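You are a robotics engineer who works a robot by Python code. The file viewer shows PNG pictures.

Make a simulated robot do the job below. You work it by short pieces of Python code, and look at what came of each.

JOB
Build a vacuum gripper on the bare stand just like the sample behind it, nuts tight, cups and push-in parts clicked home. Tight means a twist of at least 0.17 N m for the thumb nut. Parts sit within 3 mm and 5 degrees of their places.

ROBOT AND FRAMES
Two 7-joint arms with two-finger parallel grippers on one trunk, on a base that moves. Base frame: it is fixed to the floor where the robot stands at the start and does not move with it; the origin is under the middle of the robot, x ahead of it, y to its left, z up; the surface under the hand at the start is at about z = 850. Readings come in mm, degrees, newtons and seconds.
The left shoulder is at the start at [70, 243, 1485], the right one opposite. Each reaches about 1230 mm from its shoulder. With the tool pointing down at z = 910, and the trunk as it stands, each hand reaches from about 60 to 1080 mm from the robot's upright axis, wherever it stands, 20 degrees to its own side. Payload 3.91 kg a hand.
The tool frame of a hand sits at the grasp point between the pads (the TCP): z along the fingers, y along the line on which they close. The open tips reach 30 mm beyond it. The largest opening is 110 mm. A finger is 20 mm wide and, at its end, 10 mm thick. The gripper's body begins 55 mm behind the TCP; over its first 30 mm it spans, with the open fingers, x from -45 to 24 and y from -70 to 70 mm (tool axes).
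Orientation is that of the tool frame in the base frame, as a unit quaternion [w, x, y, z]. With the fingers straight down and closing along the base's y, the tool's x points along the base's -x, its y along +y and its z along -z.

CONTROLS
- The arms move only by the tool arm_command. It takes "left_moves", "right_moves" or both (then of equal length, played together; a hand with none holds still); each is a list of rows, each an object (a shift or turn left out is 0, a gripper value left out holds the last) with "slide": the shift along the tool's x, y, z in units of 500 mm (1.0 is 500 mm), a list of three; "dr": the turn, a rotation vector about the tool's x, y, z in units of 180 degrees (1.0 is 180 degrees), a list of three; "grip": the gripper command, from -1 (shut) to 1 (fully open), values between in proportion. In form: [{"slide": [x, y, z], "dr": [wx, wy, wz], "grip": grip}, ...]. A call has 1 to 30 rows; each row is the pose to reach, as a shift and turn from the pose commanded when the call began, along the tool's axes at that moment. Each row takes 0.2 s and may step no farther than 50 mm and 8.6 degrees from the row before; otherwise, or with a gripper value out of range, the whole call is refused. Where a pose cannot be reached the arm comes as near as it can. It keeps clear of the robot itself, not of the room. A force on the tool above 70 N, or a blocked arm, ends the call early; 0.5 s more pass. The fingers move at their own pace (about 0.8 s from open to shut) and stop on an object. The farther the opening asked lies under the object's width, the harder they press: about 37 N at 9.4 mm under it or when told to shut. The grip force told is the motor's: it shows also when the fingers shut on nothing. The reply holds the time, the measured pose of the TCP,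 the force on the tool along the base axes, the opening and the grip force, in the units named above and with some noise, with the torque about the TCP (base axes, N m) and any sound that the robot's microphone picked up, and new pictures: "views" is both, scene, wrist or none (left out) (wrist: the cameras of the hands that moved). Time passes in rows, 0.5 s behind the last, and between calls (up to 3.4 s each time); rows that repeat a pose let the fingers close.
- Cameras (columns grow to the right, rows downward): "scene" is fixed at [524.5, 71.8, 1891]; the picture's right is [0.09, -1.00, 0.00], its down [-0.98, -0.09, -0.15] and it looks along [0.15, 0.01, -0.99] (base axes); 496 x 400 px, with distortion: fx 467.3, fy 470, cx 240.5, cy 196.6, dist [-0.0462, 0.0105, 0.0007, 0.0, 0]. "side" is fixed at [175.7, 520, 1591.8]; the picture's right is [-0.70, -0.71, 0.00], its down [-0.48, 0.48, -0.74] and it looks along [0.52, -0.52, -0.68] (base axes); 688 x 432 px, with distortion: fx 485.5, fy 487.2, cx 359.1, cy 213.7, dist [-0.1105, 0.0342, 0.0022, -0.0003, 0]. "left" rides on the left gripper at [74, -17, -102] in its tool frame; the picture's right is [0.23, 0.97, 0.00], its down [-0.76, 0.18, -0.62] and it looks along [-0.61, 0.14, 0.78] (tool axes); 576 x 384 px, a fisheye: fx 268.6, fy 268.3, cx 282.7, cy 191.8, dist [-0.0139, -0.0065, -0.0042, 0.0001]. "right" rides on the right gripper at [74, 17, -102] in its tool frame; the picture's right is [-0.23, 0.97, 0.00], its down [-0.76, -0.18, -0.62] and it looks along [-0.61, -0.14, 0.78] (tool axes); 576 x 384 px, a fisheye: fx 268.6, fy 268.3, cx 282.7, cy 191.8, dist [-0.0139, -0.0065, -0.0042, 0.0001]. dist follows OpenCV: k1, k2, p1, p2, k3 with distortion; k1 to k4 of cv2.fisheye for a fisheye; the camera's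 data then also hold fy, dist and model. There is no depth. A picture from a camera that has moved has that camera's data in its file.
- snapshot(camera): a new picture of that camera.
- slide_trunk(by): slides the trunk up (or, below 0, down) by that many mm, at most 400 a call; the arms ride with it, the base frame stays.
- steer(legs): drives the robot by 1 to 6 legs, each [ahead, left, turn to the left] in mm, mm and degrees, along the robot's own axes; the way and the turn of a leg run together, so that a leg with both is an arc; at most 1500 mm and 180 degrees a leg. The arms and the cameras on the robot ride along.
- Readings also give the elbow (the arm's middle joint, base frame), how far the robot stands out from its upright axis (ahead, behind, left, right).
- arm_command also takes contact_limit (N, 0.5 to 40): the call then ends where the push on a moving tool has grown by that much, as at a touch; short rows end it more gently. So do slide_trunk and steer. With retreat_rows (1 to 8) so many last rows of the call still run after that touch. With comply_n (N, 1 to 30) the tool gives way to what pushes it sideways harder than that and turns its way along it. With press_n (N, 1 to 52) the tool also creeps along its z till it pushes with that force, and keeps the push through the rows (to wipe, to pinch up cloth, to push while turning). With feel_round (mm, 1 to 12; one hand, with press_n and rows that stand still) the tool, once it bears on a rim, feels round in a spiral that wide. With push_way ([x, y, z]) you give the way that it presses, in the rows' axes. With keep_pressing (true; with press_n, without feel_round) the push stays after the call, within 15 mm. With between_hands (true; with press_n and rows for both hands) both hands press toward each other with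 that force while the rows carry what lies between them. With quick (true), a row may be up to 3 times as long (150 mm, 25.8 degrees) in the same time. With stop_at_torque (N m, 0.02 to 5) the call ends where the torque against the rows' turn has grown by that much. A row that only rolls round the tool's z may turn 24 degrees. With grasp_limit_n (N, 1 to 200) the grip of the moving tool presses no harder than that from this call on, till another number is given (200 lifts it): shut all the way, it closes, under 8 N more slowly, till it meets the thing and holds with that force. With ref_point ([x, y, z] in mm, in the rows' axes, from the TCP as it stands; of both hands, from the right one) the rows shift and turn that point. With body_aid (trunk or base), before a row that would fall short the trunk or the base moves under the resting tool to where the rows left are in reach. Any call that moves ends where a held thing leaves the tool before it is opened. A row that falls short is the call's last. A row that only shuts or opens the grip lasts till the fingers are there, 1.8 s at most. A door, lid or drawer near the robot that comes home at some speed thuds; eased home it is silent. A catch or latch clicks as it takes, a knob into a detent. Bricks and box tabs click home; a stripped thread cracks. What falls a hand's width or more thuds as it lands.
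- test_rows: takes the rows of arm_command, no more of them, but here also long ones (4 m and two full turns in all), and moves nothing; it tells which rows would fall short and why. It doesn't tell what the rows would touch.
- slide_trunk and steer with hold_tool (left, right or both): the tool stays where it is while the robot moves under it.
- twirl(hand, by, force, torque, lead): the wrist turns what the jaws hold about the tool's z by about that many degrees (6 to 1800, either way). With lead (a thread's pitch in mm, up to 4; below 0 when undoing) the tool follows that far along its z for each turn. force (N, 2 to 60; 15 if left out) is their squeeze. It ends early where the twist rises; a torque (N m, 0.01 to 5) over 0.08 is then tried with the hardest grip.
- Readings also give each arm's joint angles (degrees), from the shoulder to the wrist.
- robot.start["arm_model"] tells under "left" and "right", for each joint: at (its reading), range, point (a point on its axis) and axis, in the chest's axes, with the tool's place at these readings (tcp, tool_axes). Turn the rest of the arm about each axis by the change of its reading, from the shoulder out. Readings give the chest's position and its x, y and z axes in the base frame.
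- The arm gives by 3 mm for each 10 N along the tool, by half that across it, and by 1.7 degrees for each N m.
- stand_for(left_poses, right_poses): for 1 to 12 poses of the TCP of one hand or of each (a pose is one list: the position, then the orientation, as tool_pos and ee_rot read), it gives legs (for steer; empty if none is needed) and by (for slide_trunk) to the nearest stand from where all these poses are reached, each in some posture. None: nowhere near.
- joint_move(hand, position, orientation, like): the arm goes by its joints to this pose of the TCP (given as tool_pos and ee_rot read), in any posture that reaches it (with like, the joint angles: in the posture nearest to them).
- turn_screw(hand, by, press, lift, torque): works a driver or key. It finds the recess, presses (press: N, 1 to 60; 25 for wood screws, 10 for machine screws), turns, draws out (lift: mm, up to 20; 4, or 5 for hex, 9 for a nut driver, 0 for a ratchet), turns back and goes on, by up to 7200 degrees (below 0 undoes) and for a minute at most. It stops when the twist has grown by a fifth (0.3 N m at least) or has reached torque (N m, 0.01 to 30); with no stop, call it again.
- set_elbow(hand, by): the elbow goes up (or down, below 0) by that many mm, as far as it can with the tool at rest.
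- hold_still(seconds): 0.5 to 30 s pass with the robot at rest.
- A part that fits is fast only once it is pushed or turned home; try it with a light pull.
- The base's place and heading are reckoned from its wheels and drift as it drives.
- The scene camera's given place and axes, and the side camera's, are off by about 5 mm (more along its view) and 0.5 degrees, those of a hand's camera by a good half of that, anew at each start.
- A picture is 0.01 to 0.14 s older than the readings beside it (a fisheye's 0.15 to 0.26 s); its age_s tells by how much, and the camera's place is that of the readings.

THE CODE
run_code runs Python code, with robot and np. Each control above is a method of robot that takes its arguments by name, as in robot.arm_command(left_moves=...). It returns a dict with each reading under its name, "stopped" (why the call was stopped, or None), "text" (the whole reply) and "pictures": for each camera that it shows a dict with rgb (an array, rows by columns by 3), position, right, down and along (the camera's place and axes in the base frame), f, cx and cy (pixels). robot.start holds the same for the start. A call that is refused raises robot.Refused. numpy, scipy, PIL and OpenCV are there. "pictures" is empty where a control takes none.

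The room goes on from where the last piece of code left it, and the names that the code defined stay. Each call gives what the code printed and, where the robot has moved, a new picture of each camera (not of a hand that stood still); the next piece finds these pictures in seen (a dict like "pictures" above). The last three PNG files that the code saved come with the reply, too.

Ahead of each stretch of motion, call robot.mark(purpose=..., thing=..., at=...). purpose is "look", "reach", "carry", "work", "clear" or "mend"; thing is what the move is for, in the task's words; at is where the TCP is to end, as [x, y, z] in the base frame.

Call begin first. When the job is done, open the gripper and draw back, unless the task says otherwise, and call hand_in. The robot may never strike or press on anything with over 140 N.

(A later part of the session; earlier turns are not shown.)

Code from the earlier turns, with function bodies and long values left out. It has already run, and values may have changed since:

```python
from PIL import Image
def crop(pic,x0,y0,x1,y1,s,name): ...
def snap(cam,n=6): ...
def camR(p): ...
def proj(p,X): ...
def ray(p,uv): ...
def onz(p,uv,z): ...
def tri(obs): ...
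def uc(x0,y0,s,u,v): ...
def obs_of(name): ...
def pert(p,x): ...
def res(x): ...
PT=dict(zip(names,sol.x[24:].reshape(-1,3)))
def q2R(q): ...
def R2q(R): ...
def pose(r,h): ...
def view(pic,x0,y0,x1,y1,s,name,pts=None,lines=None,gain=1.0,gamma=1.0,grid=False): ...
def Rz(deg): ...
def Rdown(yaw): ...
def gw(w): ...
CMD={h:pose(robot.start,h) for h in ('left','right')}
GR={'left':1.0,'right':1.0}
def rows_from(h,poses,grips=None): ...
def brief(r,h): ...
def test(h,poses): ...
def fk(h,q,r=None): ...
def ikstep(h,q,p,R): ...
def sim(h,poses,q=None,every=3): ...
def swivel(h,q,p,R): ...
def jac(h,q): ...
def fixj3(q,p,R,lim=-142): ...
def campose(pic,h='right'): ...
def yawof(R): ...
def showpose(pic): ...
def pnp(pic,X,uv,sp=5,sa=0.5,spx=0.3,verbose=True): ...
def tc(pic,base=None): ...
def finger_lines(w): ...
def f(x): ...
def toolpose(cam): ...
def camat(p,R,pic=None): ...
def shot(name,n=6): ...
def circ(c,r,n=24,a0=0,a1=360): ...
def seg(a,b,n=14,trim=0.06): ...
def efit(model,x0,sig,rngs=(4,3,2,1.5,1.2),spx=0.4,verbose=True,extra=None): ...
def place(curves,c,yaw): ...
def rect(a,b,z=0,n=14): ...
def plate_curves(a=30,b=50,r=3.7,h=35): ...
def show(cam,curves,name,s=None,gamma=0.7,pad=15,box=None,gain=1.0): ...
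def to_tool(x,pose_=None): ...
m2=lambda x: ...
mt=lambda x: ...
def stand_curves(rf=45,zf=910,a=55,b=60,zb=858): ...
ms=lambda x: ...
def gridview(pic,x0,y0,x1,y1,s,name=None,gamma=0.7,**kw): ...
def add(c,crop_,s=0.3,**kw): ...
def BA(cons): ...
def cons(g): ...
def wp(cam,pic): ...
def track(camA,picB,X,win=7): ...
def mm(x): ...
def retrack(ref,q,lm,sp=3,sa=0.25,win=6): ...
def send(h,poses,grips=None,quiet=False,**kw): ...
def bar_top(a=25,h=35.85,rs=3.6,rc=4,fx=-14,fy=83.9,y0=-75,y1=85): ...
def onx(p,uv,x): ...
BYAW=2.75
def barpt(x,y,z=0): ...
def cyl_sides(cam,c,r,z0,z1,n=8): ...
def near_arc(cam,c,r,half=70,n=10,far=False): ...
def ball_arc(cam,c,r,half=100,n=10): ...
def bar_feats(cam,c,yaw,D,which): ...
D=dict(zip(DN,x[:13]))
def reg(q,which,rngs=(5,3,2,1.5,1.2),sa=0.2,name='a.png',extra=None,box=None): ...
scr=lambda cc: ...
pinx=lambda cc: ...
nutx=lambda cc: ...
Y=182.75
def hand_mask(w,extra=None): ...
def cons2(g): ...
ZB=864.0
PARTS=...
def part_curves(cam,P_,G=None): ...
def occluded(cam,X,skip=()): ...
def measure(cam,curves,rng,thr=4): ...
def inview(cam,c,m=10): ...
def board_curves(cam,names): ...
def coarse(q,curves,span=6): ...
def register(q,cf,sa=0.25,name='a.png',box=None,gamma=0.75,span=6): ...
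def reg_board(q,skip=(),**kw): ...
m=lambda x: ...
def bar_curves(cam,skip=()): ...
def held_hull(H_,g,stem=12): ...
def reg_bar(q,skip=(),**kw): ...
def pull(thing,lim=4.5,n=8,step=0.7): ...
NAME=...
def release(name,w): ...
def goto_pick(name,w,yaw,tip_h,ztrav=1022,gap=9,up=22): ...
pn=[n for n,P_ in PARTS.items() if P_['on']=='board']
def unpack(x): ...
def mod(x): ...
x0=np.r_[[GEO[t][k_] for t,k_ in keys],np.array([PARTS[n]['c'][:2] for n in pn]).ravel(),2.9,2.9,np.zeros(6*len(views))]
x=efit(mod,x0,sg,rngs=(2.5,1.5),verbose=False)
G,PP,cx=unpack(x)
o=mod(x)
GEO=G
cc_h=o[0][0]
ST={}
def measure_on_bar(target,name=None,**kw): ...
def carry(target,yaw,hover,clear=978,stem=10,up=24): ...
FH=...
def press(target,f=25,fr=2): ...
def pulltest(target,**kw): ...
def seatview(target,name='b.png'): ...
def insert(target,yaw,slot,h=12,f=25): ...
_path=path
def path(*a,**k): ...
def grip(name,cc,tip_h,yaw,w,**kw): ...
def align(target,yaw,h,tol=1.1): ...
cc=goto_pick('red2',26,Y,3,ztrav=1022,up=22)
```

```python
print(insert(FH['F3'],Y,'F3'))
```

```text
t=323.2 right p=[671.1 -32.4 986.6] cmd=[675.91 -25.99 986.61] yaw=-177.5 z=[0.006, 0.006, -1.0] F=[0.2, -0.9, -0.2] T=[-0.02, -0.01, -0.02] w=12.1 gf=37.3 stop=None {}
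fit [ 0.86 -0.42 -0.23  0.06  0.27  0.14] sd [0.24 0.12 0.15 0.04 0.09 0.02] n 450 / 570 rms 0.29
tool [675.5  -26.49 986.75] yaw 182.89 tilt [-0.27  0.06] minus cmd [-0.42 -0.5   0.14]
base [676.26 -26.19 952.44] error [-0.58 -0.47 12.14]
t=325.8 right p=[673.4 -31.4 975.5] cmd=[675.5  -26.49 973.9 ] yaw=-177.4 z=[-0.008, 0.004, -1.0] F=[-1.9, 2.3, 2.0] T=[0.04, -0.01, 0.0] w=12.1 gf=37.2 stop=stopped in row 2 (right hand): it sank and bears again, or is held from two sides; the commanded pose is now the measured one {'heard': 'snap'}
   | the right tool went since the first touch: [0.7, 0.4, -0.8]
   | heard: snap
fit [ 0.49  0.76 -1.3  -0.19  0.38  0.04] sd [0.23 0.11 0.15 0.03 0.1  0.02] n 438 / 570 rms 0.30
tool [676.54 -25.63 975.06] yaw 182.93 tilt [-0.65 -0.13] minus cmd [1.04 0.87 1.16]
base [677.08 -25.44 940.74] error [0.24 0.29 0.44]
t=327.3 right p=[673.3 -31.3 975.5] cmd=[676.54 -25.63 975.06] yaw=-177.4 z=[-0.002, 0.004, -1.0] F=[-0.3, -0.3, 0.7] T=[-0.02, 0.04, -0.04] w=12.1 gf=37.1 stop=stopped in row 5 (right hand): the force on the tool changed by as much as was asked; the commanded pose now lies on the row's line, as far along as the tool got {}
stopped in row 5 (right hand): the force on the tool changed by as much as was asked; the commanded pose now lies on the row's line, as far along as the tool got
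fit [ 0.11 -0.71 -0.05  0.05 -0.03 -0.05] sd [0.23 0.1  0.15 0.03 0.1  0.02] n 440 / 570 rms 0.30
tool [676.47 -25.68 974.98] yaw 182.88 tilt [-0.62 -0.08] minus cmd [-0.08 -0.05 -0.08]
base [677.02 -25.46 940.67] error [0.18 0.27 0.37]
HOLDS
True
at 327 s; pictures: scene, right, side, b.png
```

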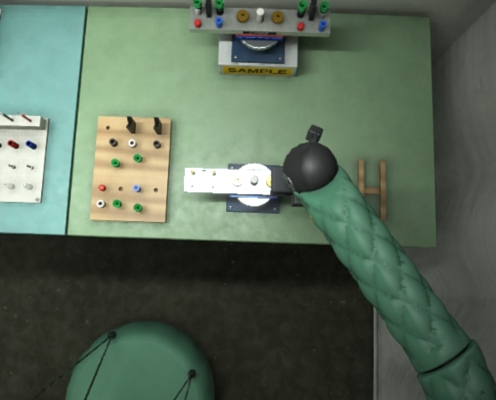

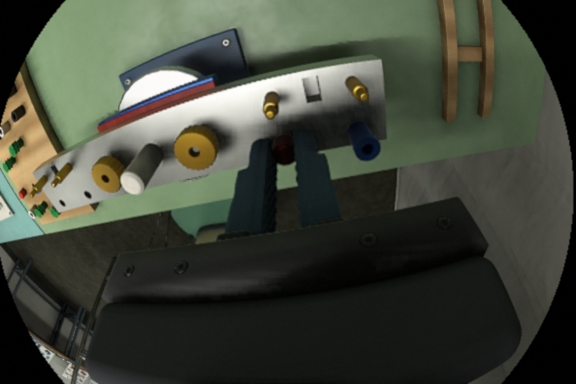

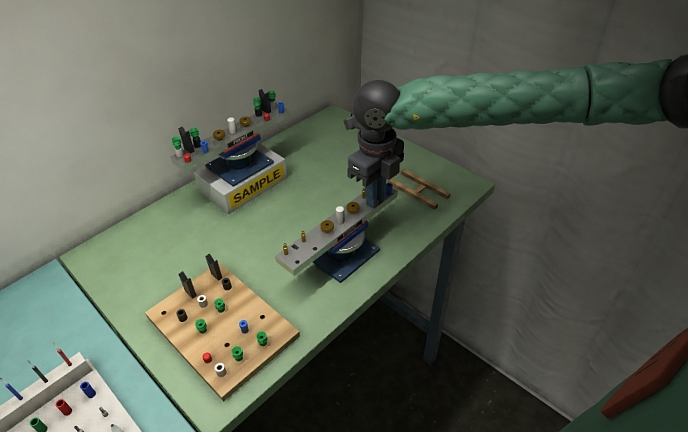

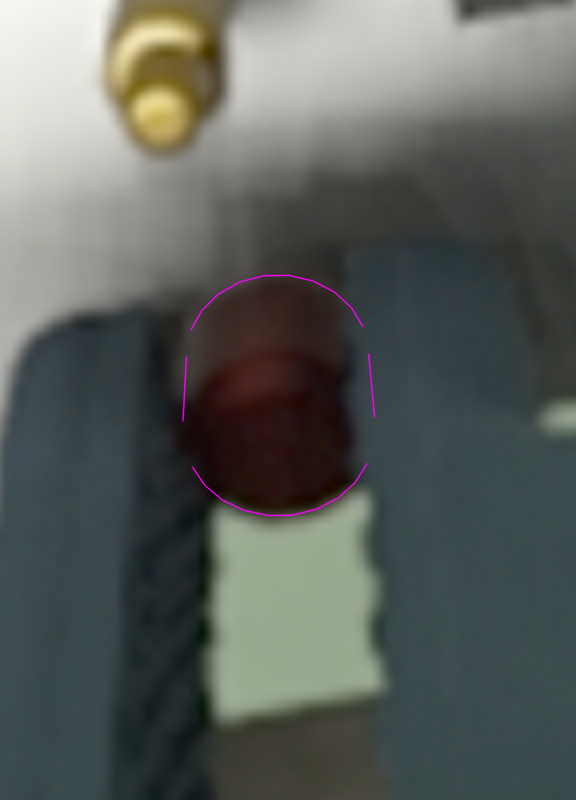

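```python
def goto_pick(name,w,yaw,tip_h,ztrav=1022,gap=9,up=22):
    P_=PARTS[name]; g=GEO[P_['t']]; p,R=CMD['right']; c=P_['c']
    robot.mark(purpose='reach',thing=NAME[P_['t']],at=[float(c[0]),float(c[1]),ZB+tip_h+30])
    e=np.array([c[0],c[1]+1.5,ZB+g['H']+gap+30]); zt=max(ztrav,p[2]+up+8)
    ps,u=path('right',[np.r_[p[:2],zt],np.r_[e[:2],max(e[2]+50,zt-12)],e],Rdown(yaw),vmax=40,acc=12,rad=[max(8,zt-p[2]-up),48],rot_span=(0.12,0.85))
    w0=(GR['right']+1)*55
    r=send('right',ps,grips=[gw(w0 if a<0.2 else w) for a in u])
    q=shot(name+'_h'); q['mask']=hand_mask(w); cc=reg_board(q,name='c.png')
    return cc
def carry(target,yaw,hover,clear=978,stem=10,up=24):
    p,R=CMD['right']; Rt=Rdown(yaw); H_=ST['held']; e=target+[-0.8,-1.5,hover]-Rt@H_; zt=max(clear+stem+H_[2],e[2]+26)
    robot.mark(purpose='carry',thing=NAME[PARTS[ST['name']]['t']],at=list(map(float,target-Rt@H_)))
    ps,u=path('right',[np.r_[p[:2],zt+6],np.r_[e[:2],zt+2],e],Rt,vmax=38,acc=10,rad=[min(55,zt-p[2]-up),min(30,zt+2-e[2]-8)],rot_span=(0.2,0.85))
    r=send('right',ps)
    p,R=measure_on_bar(target,name='a.png'); CMD['right']=(p,R)
    cc=ST['cc']; P_=dict(PARTS[ST['name']],c=p+R@ST['held'])
    if P_['t']=='vb': P_['yaw']=yawof(R)-180
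    ST['img2']=view(cc,250,100,322,200,8,None,gamma=0.6,lines=part_curves(cc,P_)+[circ(target,4,24,0,359)])
    Image.fromarray(np.hstack([ST['img1'],ST['img2']])).save('b.png')
release('red2',22)
cc=goto_pick('blu1',26,Y,8,ztrav=1022,up=22)
r=grip('blu1',cc,8,Y,26)
if 11<ST['w']<15.5:
    carry(FH['F2'],Y,17,clear=970)
    if np.hypot(*ST['err'][:2])<4.5: print(insert(FH['F2'],Y,'F2'))
```

```text
t=331.7 right p=[662.6 311.1 928.6] cmd=[663.16 317.28 924.52] yaw=-177.5 z=[0.006, 0.004, -1.0] F=[0.1, 0.0, 0.3] T=[-0.04, 0.02, 0.01] w=26.3 gf=0.0 stop=None {}
fit [-1.53  0.   -0.28  0.17 -0.32  0.26] sd [0.2  0.17 0.11 0.06 0.06 0.03] n 281 / 438 rms 0.25
tool [662.91 315.75 925.85] yaw 183.01 tilt [0.32 0.17] minus cmd [-0.24 -1.52  1.33]
t=333.6 right p=[661.2 311.2 905. ] cmd=[663.16 315.78 902.  ] yaw=-177.9 z=[0.006, 0.006, -1.0] F=[-0.3, 0.3, 1.6] T=[0.06, 0.04, 0.0] w=12.7 gf=36.7 stop=None {}
fit [-1.87 -0.86  0.78  0.09 -0.25 -0.29] sd [0.15 0.15 0.11 0.06 0.05 0.03] n 229 / 380 rms 0.23
tool [661.83 315.45 902.47] yaw 182.46 tilt [0.25 0.09] minus cmd [-1.33 -0.33  0.47]
fit [662.4  315.68] sd [0.08 0.13] n 32 / 58 rms 0.28
held [ 0.79 -0.15 38.47] fit [ 0.41 -0.16 38.47] as it stood [ 1.17 -0.22 38.47]
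t=336.3 right p=[665.8 135.5 995.6] cmd=[667.21 140.11 995.77] yaw=-177.4 z=[-0.002, 0.002, -1.0] F=[0.9, 1.1, -0.2] T=[0.03, 0.0, 0.03] w=12.7 gf=37.4 stop=None {}
fit [ 0.54 -0.24 -0.8  -0.03  0.19  0.1 ] sd [0.25 0.13 0.13 0.03 0.09 0.02] n 481 / 582 rms 0.27
tool [668.87 141.18 995.21] yaw 182.85 tilt [-0.19 -0.03] minus cmd [ 1.66  1.07 -0.56]
base [669.53 141.35 956.74] error [ 0.73 -0.45 16.44]
t=337.1 right p=[665.4 135.9 991.8] cmd=[668.01 141.61 990.77] yaw=-177.4 z=[-0.002, 0.002, -1.0] F=[0.5, -0.4, -0.6] T=[-0.02, 0.01, 0.02] w=12.7 gf=37.0 stop=None {}
fit [-0.09 -0.03 -1.24 -0.03  0.2   0.09] sd [0.25 0.12 0.13 0.03 0.09 0.02] n 479 / 582 rms 0.28
tool [668.28 141.4  991.79] yaw 182.84 tilt [-0.2  -0.03] minus cmd [ 0.27 -0.21  1.02]
base [668.94 141.57 953.32] error [ 0.14 -0.23 13.02]
t=339.9 right p=[665.5 135.9 980.8] cmd=[668.28 141.4  979.2 ] yaw=-177.5 z=[-0.002, 0.004, -1.0] F=[-2.4, 0.9, 1.6] T=[0.1, 0.03, -0.02] w=12.7 gf=37.1 stop=stopped in row 2 (right hand): it sank and bears again, or is held from two sides; the commanded pose is now the measured one {'heard': 'snap'}
   | the right tool went since the first touch: [0.4, 0.3, -0.8]
   | heard: snap
fit [ 0.75 -0.22 -0.22  0.1   0.12 -0.07] sd [0.23 0.11 0.12 0.03 0.09 0.02] n 432 / 582 rms 0.27
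tool [668.57 141.94 979.16] yaw 182.77 tilt [-0.32  0.07] minus cmd [ 0.29  0.54 -0.04]
base [669.14 142.18 940.69] error [0.34 0.38 0.39]
t=341.2 right p=[665.4 135.9 980.8] cmd=[668.57 141.94 979.2 ] yaw=-177.5 z=[-0.0, 0.006, -1.0] F=[-2.0, 1.1, 0.8] T=[0.09, -0.03, 0.04] w=12.7 gf=37.0 stop=stopped in row 4 (right hand): the force on the tool changed by as much as was asked; the commanded pose now lies on the row's line, as far along as the tool got {}
stopped in row 4 (right hand): the force on the tool changed by as much as was asked; the commanded pose now lies on the row's line, as far along as the tool got
fit [-0.39  0.29  0.34 -0.04 -0.25 -0.03] sd [0.23 0.12 0.12 0.03 0.09 0.02] n 442 / 582 rms 0.28
tool [668.4  141.95 979.21] yaw 182.74 tilt [-0.07  0.03] minus cmd [-0.17  0.01  0.01]
base [669.13 142.16 940.74] error [0.34 0.37 0.44]
HOLDS
True
at 341 s; pictures: scene, right, side, c.png, a.png, b.png
```

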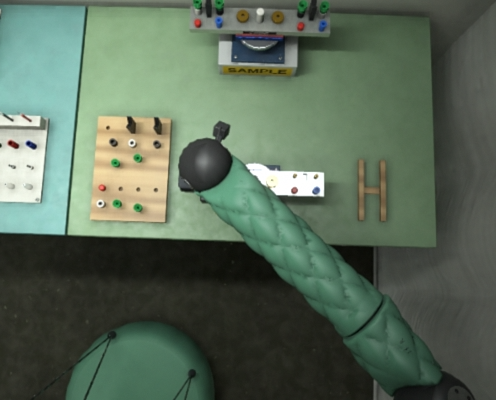

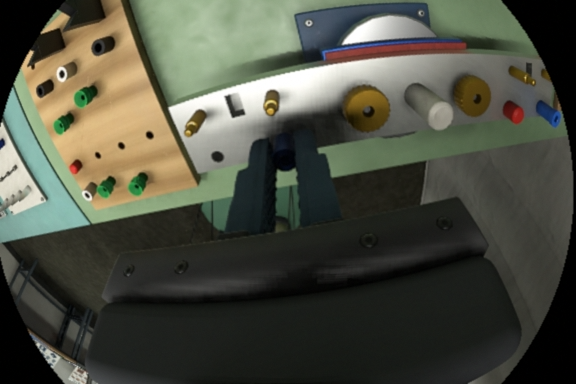

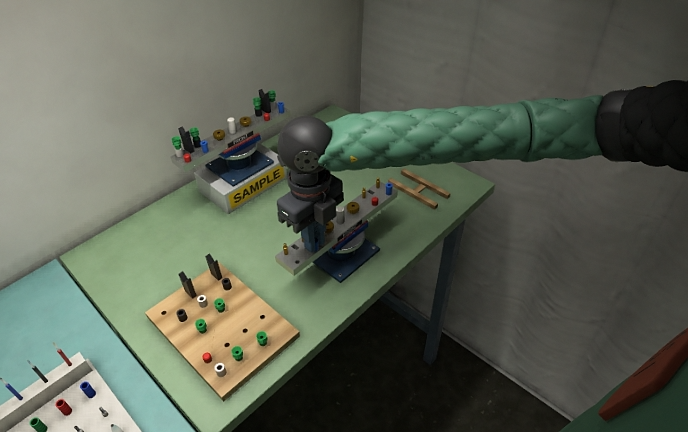

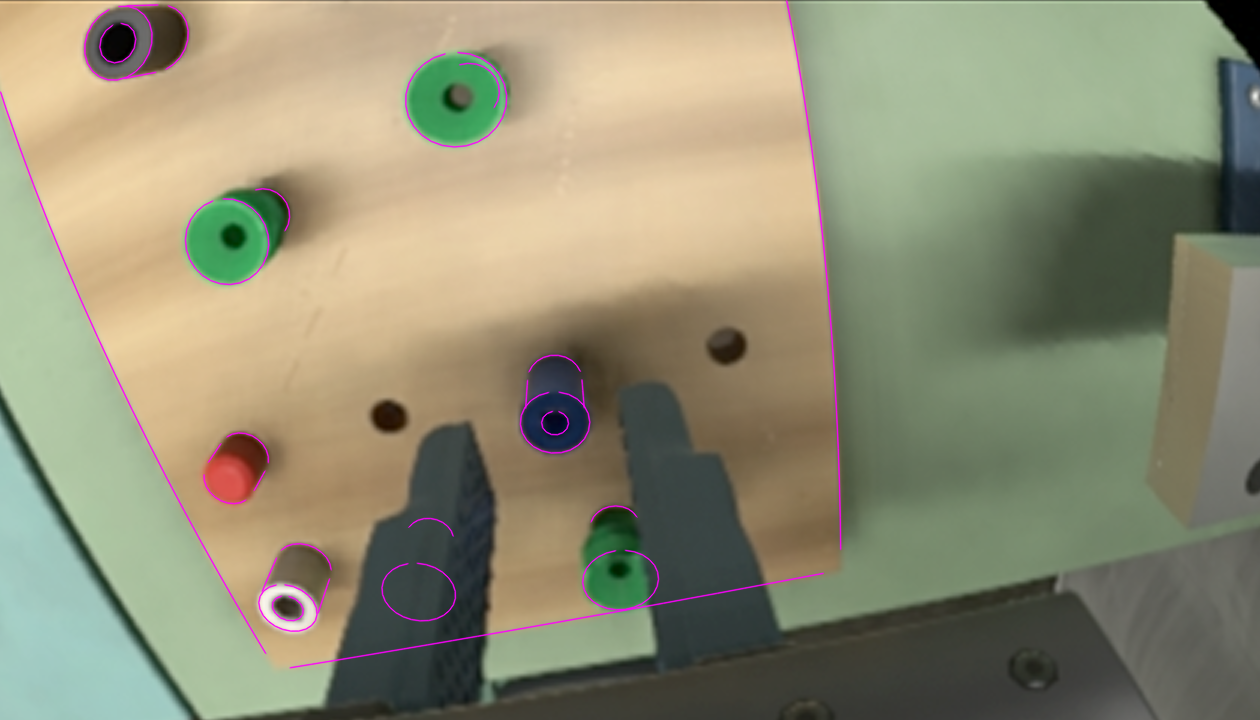

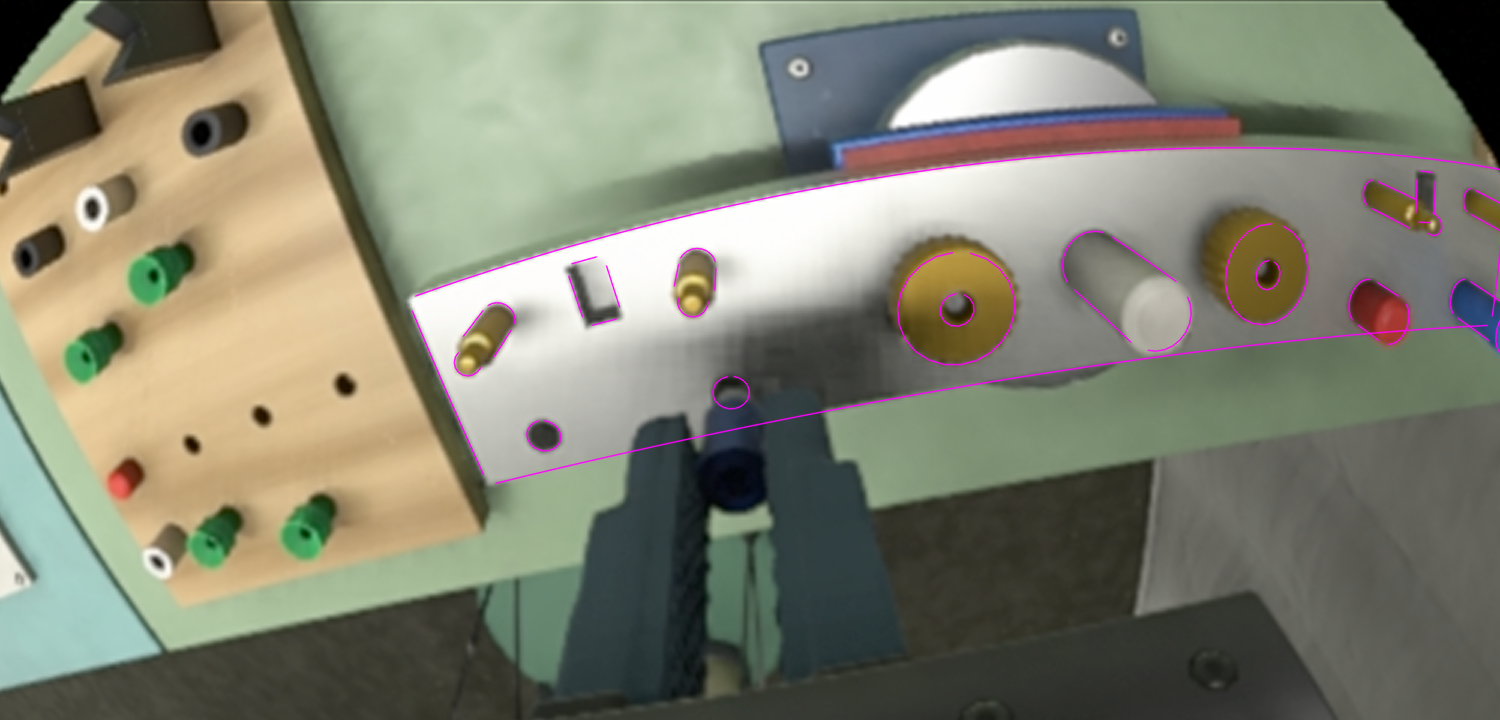

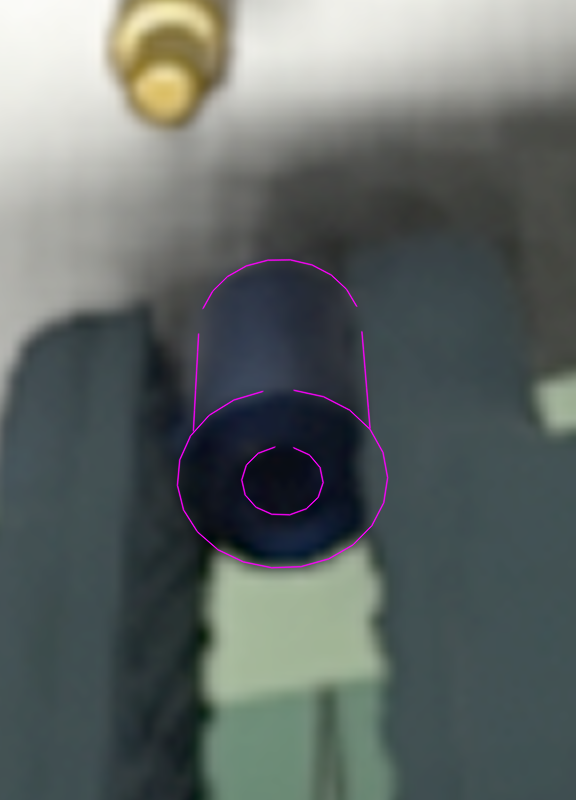

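```python
HOLES0={n:np.r_[PT[n][:2],ZB] for n in ('peg','blu1','blu2','red2')}
for n in ('blu1','blu2','red2','red1'): HOLES0[n]=np.r_[unpack(x0*0+x)[1][n]['c'][:2],ZB] if False else np.r_[{'blu1':(663.16,315.78),'blu2':(665.17,276.03),'red2':(661.08,355.7),'red1':(659.04,395.5)}[n],ZB]
def board_curves(cam,names):
    out=[]
    for n in names: out+=part_curves(cam,PARTS[n])
    for n,c in HOLES0.items():
        if PARTS[n]['on']=='bar' and inview(cam,c): out.append(circ(c,4.1,16))
    K=[np.r_[PT[k][:2],ZB] for k in ('brdBL','brdBR','brdFR','brdFL')]
    for i in range(4): out.append(seg(K[i],K[(i+1)%4],26,0.03))
    return out
HB=np.array([-0.3,0.35,0.45])
release('blu1',22)
cc=goto_pick('red1',26,Y,3,ztrav=1012,up=22)
r=grip('red1',cc,3,Y,26); ST['held']+=HB
if 11<ST['w']<15.5:
    carry(FH['F1'],Y,17,clear=962)
    if np.hypot(*ST['err'][:2])<4.5: print(insert(FH['F1'],Y,'F1'))
```

```text
t=344.9 right p=[659.2 391.6 916.1] cmd=[659.04 397.   915.22] yaw=-177.5 z=[-0.002, 0.002, -1.0] F=[1.5, -0.1, -0.8] T=[-0.05, 0.0, 0.02] w=25.8 gf=0.0 stop=None {}
fit [-0.32  0.13 -0.33 -0.13 -0.01  0.16] sd [0.18 0.16 0.13 0.05 0.07 0.03] n 243 / 386 rms 0.31
tool [658.69 395.93 914.86] yaw 182.91 tilt [ 0.01 -0.13] minus cmd [-0.34 -1.07 -0.36]
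t=346.5 right p=[658.6 391.1 898.6] cmd=[659.04 395.5  897.  ] yaw=-177.6 z=[-0.004, 0.008, -1.0] F=[0.3, 0.4, -0.4] T=[-0.01, 0.01, 0.0] w=12.4 gf=37.1 stop=None {}
fit [-0.12 -0.39 -0.76  0.26  0.11  0.08] sd [0.15 0.14 0.12 0.05 0.07 0.03] n 162 / 354 rms 0.29
tool [657.95 394.74 896.44] yaw 182.83 tilt [-0.11  0.26] minus cmd [-1.09 -0.76 -0.56]
fit [658.94 394.96] sd [0.12 0.25] n 12 / 32 rms 0.32
held [ 1.12 -0.09 32.44] fit [ 1.05 -0.03 32.44] as it stood [ 1.18 -0.56 32.44]
t=349.5 right p=[663.6 179.5 992.5] cmd=[665.05 184.49 990.19] yaw=-177.5 z=[-0.002, -0.0, -1.0] F=[-0.1, 0.6, 0.6] T=[-0.01, 0.0, 0.04] w=12.4 gf=37.0 stop=None {}
fit [ 0.51  0.46 -0.97 -0.16  0.07 -0.07] sd [0.3  0.13 0.17 0.05 0.11 0.02] n 390 / 620 rms 0.30
tool [665.45 185.49 991.27] yaw 182.68 tilt [-0.07 -0.16] minus cmd [0.4  1.   1.08]
base [666.24 185.17 958.38] error [-0.44 -0.59 18.08]
t=350.1 right p=[663.8 179.6 987.5] cmd=[665.85 185.99 985.19] yaw=-177.5 z=[-0.002, -0.0, -1.0] F=[-0.8, -1.1, 0.7] T=[-0.03, 0.0, -0.02] w=12.4 gf=37.2 stop=None {}
fit [ 0.36  0.24 -0.21 -0.12  0.07 -0.08] sd [0.3  0.13 0.17 0.05 0.12 0.02] n 375 / 620 rms 0.30
tool [666.11 186.86 987.04] yaw 182.67 tilt [-0.07 -0.12] minus cmd [0.26 0.87 1.85]
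base [666.9  186.57 954.15] error [ 0.22  0.8  13.85]
t=353.0 right p=[665.  181.2 974.7] cmd=[666.11 186.86 973.1 ] yaw=-177.5 z=[-0.008, -0.002, -1.0] F=[-2.7, 0.6, 3.0] T=[-0.01, 0.05, -0.01] w=12.3 gf=37.3 stop=stopped in row 2 (right hand): it sank and bears again, or is held from two sides; the commanded pose is now the measured one {'heard': 'snap'}
   | the right tool went since the first touch: [0.2, -0.2, -0.8]
   | heard: snap
fit [ 0.11  0.72 -0.18 -0.32  0.09  0.01] sd [0.29 0.13 0.16 0.05 0.12 0.03] n 333 / 620 rms 0.31
tool [665.81 185.98 972.96] yaw 182.68 tilt [-0.15 -0.44] minus cmd [-0.3  -0.88 -0.14]
base [666.55 185.5  940.07] error [-0.13 -0.26 -0.23]
t=354.4 right p=[664.8 181.3 974.7] cmd=[665.81 185.98 973.11] yaw=-177.6 z=[-0.006, -0.002, -1.0] F=[-0.1, 0.6, 0.0] T=[0.02, 0.04, 0.01] w=12.3 gf=36.6 stop=stopped in row 5 (right hand): the force on the tool changed by as much as was asked; the commanded pose now lies on the row's line, as far along as the tool got {}
stopped in row 5 (right hand): the force on the tool changed by as much as was asked; the commanded pose now lies on the row's line, as far along as the tool got
fit [ 0.19  0.28 -0.18 -0.01 -0.02  0.01] sd [0.28 0.14 0.16 0.05 0.12 0.03] n 334 / 620 rms 0.31
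tool [665.78 185.98 972.9 ] yaw 182.68 tilt [-0.14 -0.45] minus cmd [-0.03  0.   -0.2 ]
base [666.53 185.5  940.01] error [-0.15 -0.27 -0.29]
HOLDS
True
at 354 s; pictures: scene, right, side, c.png, a.png, b.png
```

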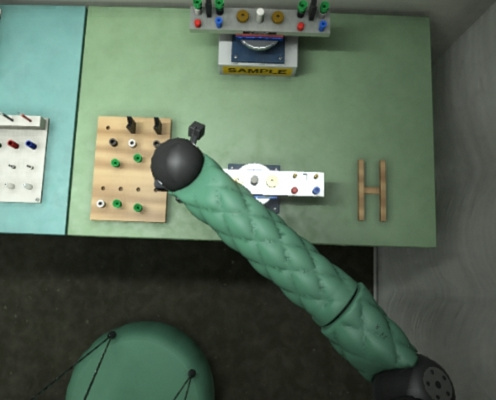

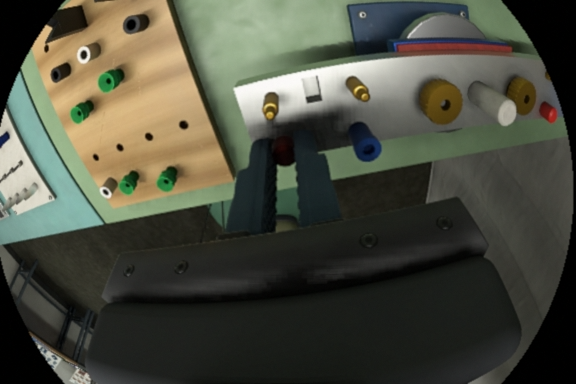

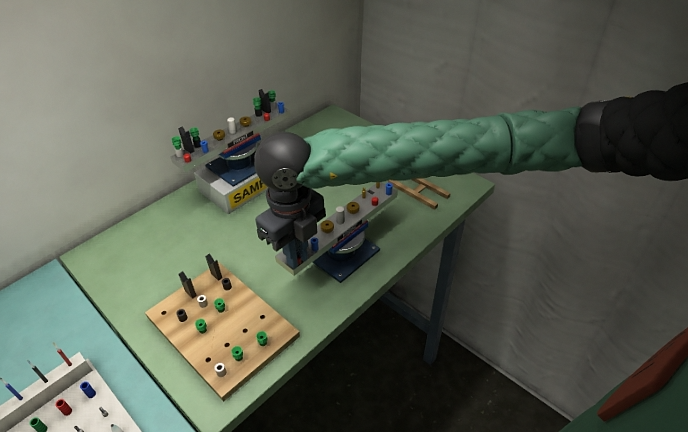

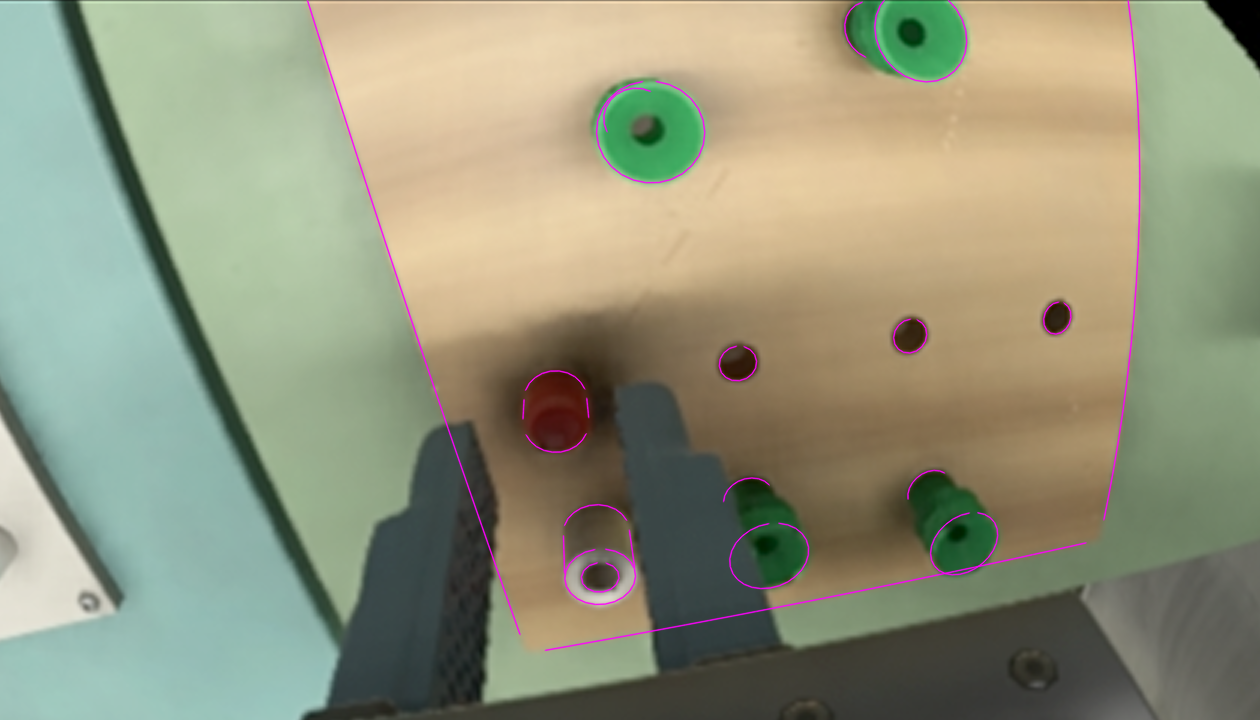

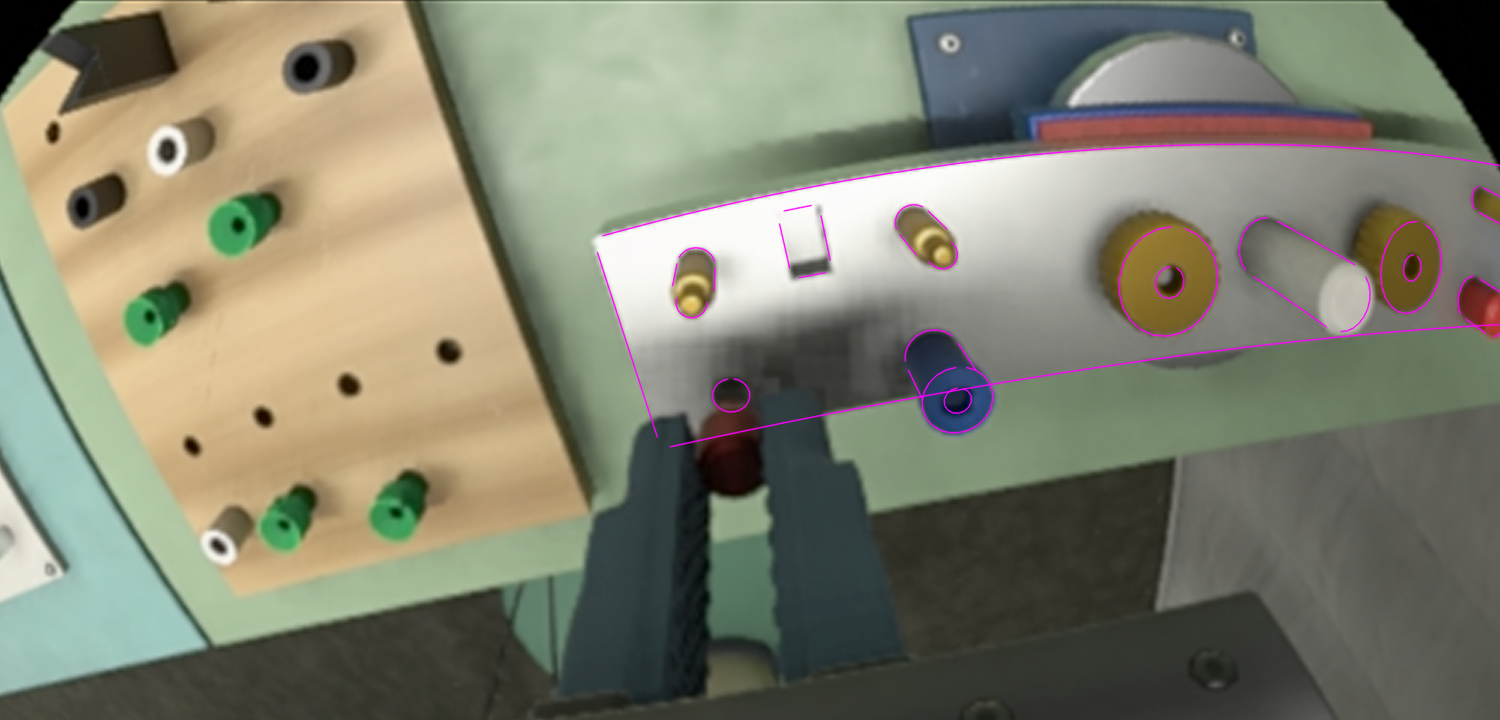

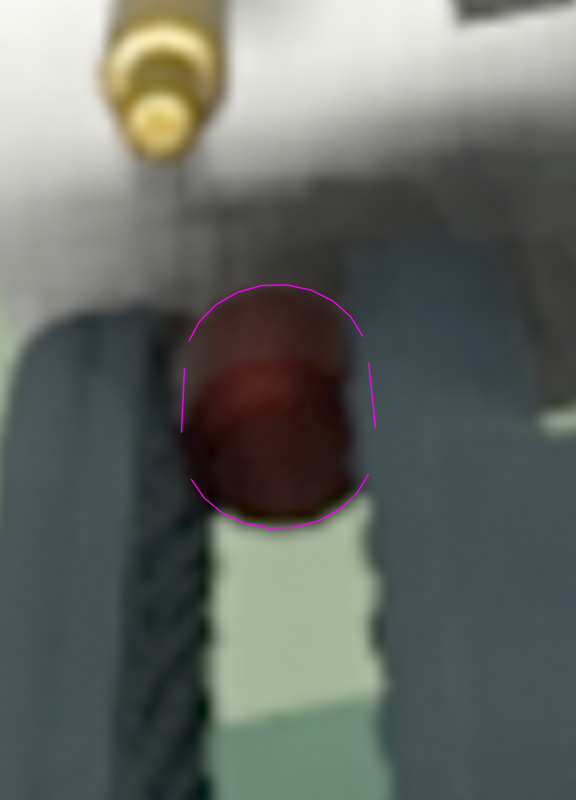

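```python
import inspect
def grip(name,cc,tip_h,yaw,w,**kw):
    P_=PARTS[name]; g=GEO[P_['t']]; p,R=toolpose(cc); CMD['right']=(p,R)
    tg=P_['c']+[0,0,tip_h+30]; Rt=Rdown(yaw)
    robot.mark(purpose='reach',thing=NAME[P_['t']],at=list(map(float,tg)))
    ps,u=_path('right',[tg+[0,0,0.55*(p[2]-tg[2])],tg],Rt,vmax=10,acc=6,rad=6)
    r=send('right',ps+[ps[-1]],grips=[None]*len(ps)+[-1],**kw); ST['w']=r['right_grip_width']
    q=shot(name+'_g'); q['mask']=hand_mask(ST['w']); P_['on']='hand'
    c=reg_board(q,name=None,span=4.5); p,R=toolpose(c)
    c['mask']=hand_mask(ST['w']+3)
    if P_['t']=='vb':
        m=lambda x:[(c,part_curves(c,dict(P_,c=np.r_[x[:2],ZB],yaw=x[2])))]; x=efit(m,np.r_[P_['c'][:2],P_['yaw']],[1.5,1.5,1],rngs=(3,2,1.5))
    else:
        m=lambda x:[(c,part_curves(c,dict(P_,c=np.r_[x,ZB])))]; x=efit(m,P_['c'][:2],[1.5,1.5],rngs=(3,2,1.5))
    ST['img1']=view(c,250,100,322,200,8,None,lines=m(x)[0][1],gamma=0.6)
    a=to_tool(np.r_[x[:2],ZB],(p,R)); b=to_tool(P_['c'],(p,R))
    ST['held']=np.array([(2*a[0]+b[0])/3,(a[1]-0.15)/2,a[2]])+HB*0.7; ST['name']=name
    print('held',ST['held'],'fit',a,'as it stood',b)
    CMD['right']=(p,R); return r
PIN={'P1':barpt(D['px'],D['fy1']),'P2':barpt(D['px'],D['fy2']),'P3':barpt(D['px'],-D['fy2']),'P4':barpt(D['px'],-D['fy1'])}
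release('red1',22)
cc=goto_pick('whtA',26,Y,5,ztrav=1008,up=26)
r=grip('whtA',cc,5,Y,26)
if 14<ST['w']<17: carry(PIN['P4'],Y,33,clear=980,stem=0,up=58)
```

```text
t=357.5 right p=[763.3 333.7 921.4] cmd=[763.98 339.73 920.33] yaw=-177.5 z=[-0.002, 0.004, -1.0] F=[-0.9, -0.1, 0.6] T=[0.01, -0.01, -0.01] w=26.4 gf=0.1 stop=None {}
fit [ 0.65  0.12 -1.12 -0.02  0.31  0.12] sd [0.14 0.16 0.1  0.05 0.05 0.03] n 321 / 594 rms 0.28
tool [762.53 339.66 919.62] yaw 182.87 tilt [-0.31 -0.02] minus cmd [-1.44 -0.06 -0.71]
t=359.1 right p=[764.6 332.7 901.5] cmd=[763.98 338.23 899.  ] yaw=-177.5 z=[0.004, 0.002, -1.0] F=[-0.3, -0.1, 0.5] T=[-0.02, 0.02, 0.05] w=14.3 gf=37.1 stop=None {}
fit [-0.18  0.57  0.45 -0.07 -0.12  0.2 ] sd [0.11 0.14 0.09 0.05 0.05 0.03] n 255 / 448 rms 0.27
tool [763.97 337.65 899.29] yaw 182.95 tilt [ 0.12 -0.07] minus cmd [-0.01 -0.57  0.29]
fit [763.84 337.67] sd [0.08 0.15] n 29 / 58 rms 0.39
held [-0.36  0.14 35.6 ] fit [-0.2  -0.07 35.29] as it stood [-0.03 -0.62 35.28]
t=363.8 right p=[ 703.7  -74.  1009.4] cmd=[ 708.47  -69.6  1008.9 ] yaw=-177.9 z=[0.004, 0.004, -1.0] F=[-0.3, -0.7, 0.3] T=[0.03, -0.03, 0.02] w=14.3 gf=37.0 stop=None {}
fit [-1.53 -0.34  0.27 -0.12 -0.33 -0.35] sd [0.37 0.17 0.38 0.06 0.13 0.03] n 425 / 632 rms 0.28
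tool [ 706.86  -68.96 1008.72] yaw 182.40 tilt [ 0.33 -0.12] minus cmd [-1.6   0.64 -0.18]
base [706.72 -69.18 973.11] error [-2.2  -0.93 32.81]
at 364 s; pictures: scene, right, side, c.png, a.png, b.png
```

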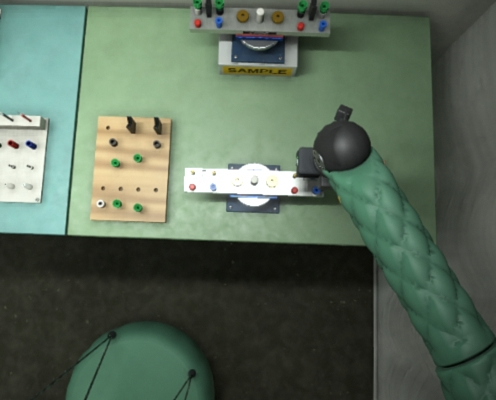

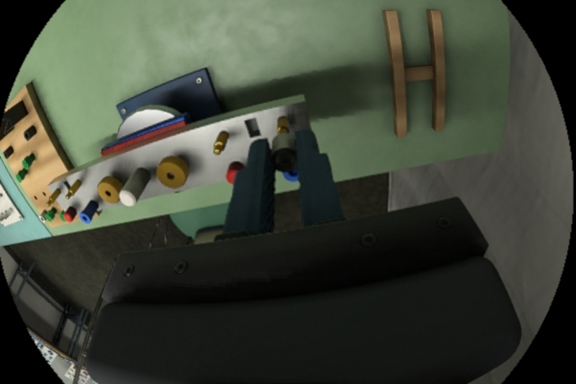

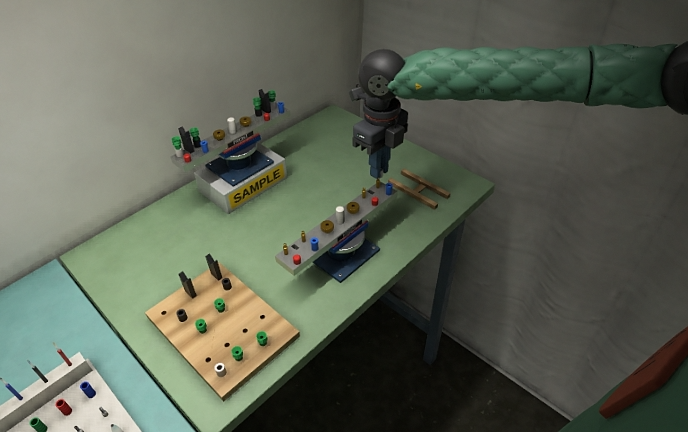

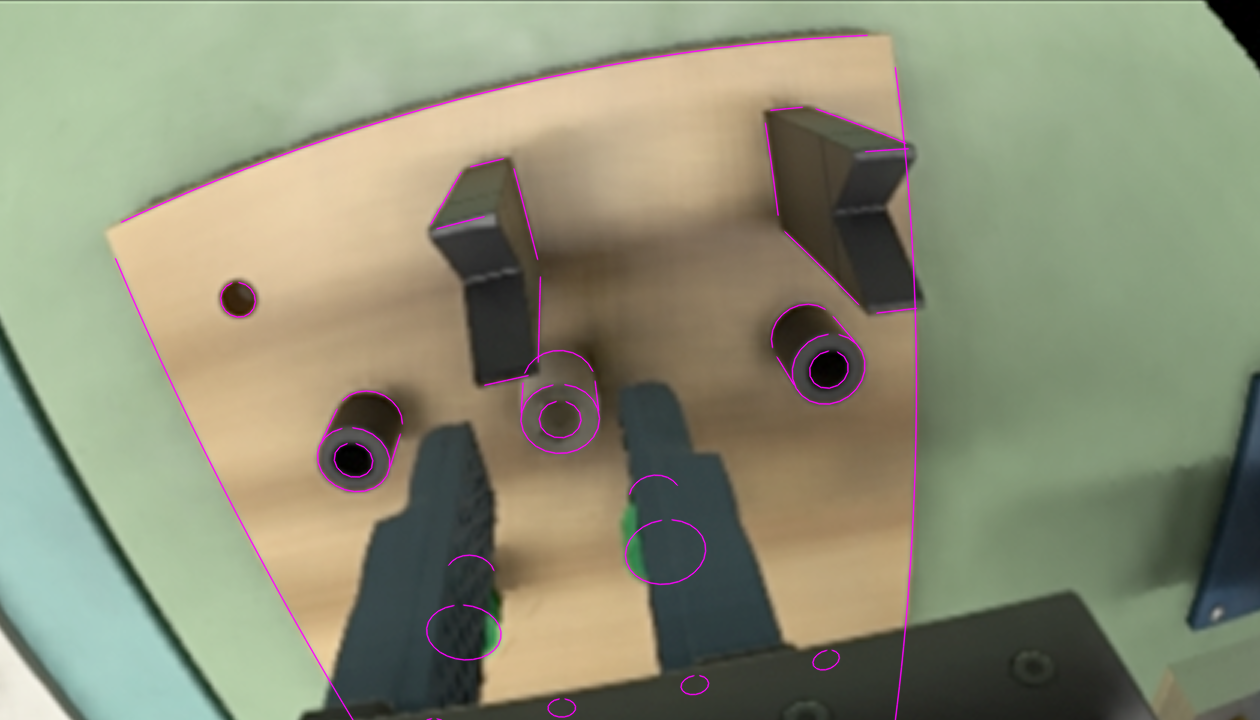

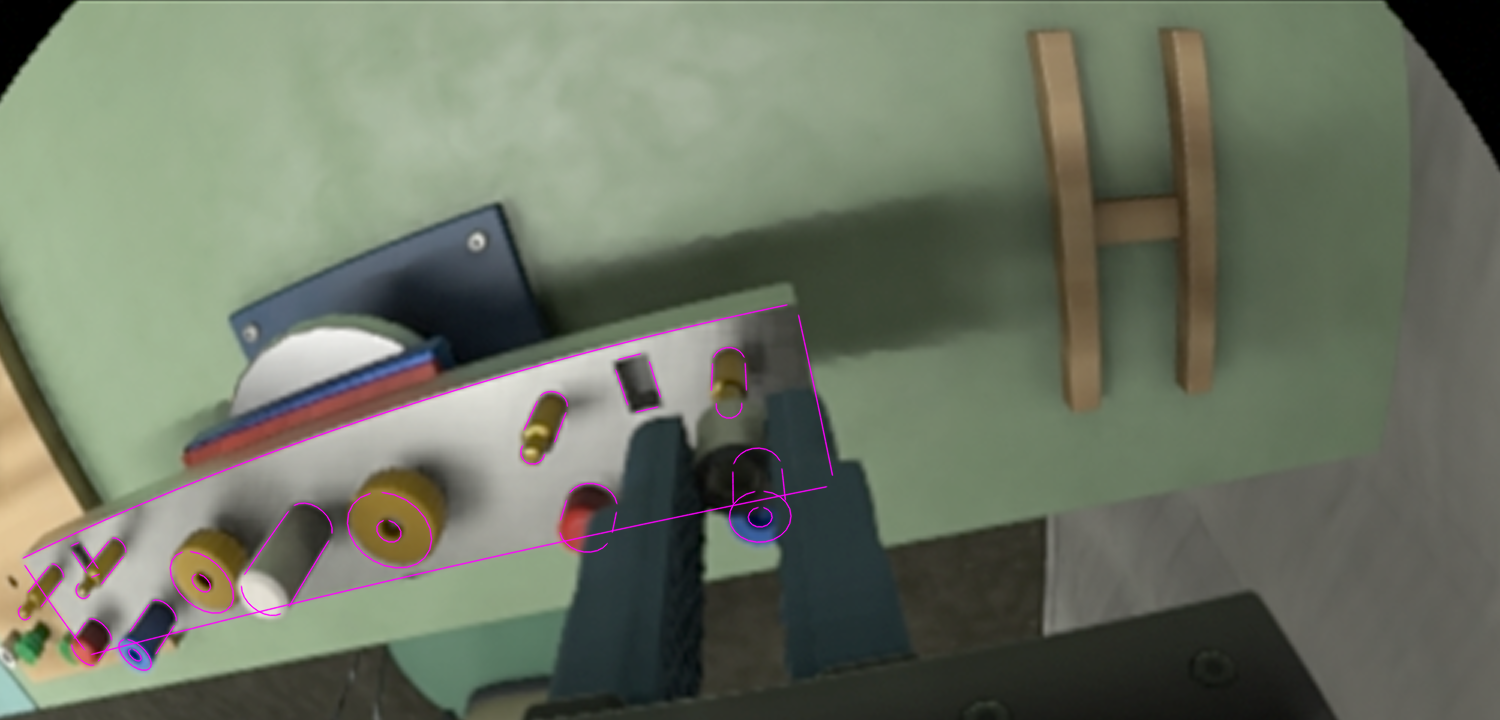

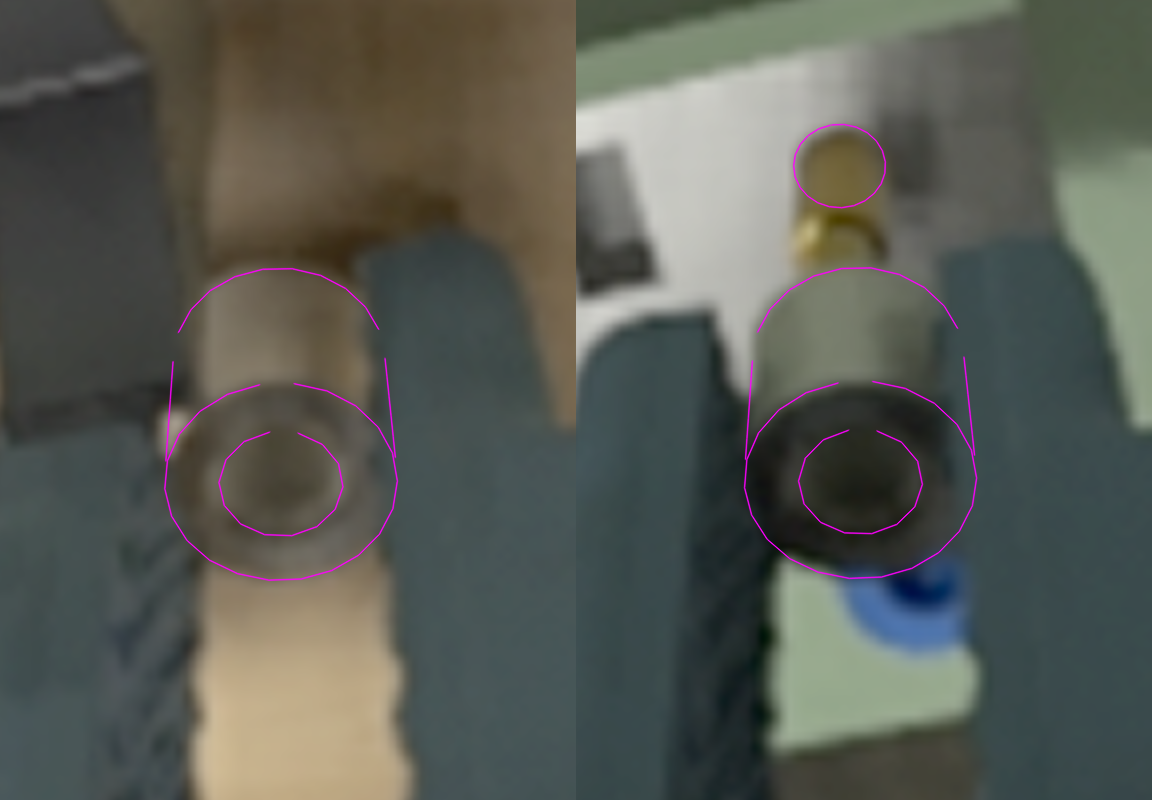

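```python
def slide_on(target,yaw,slot):
    Rt=Rdown(yaw); H_=ST['held']
    robot.mark(purpose='carry',thing='spacer sleeve',at=list(map(float,target-Rt@H_)))
    e=target-Rt@H_
    r=send('right',[(e+[0,0,h],Rt) for h in (30,27,23,19,15,10,5,2,0,-2,-3.5)],contact_limit=7)
    p,R=measure_on_bar(target,span=4); CMD['right']=(p,R); seatview(target)
    ok=ST['err'][2]<1.5
    if ok: PARTS[ST['name']].update(on='bar',c=target,slot=slot)
    return ok
print(slide_on(PIN['P4'],Y,'P4'))
```

```text
t=365.5 right p=[706.4 -74.4 995.4] cmd=[709.27 -68.1  993.85] yaw=-177.4 z=[-0.0, 0.01, -1.0] F=[-1.5, -0.4, 1.3] T=[0.0, 0.09, 0.03] w=14.3 gf=37.1 stop=stopped in row 6 (right hand): the force on the tool changed by as much as was asked; the commanded pose now lies on the row's line, as far along as the tool got {}
fit [-0.02  0.52  0.26  0.04 -0.29  0.31] sd [0.34 0.15 0.38 0.06 0.13 0.03] n 401 / 632 rms 0.31
tool [710.22 -68.15 995.74] yaw 183.06 tilt [0.29 0.04] minus cmd [ 0.95 -0.05  1.89]
base [710.05 -68.28 960.13] error [ 1.14 -0.02 19.83]
False
at 365 s; pictures: scene, right, side, b.png
```

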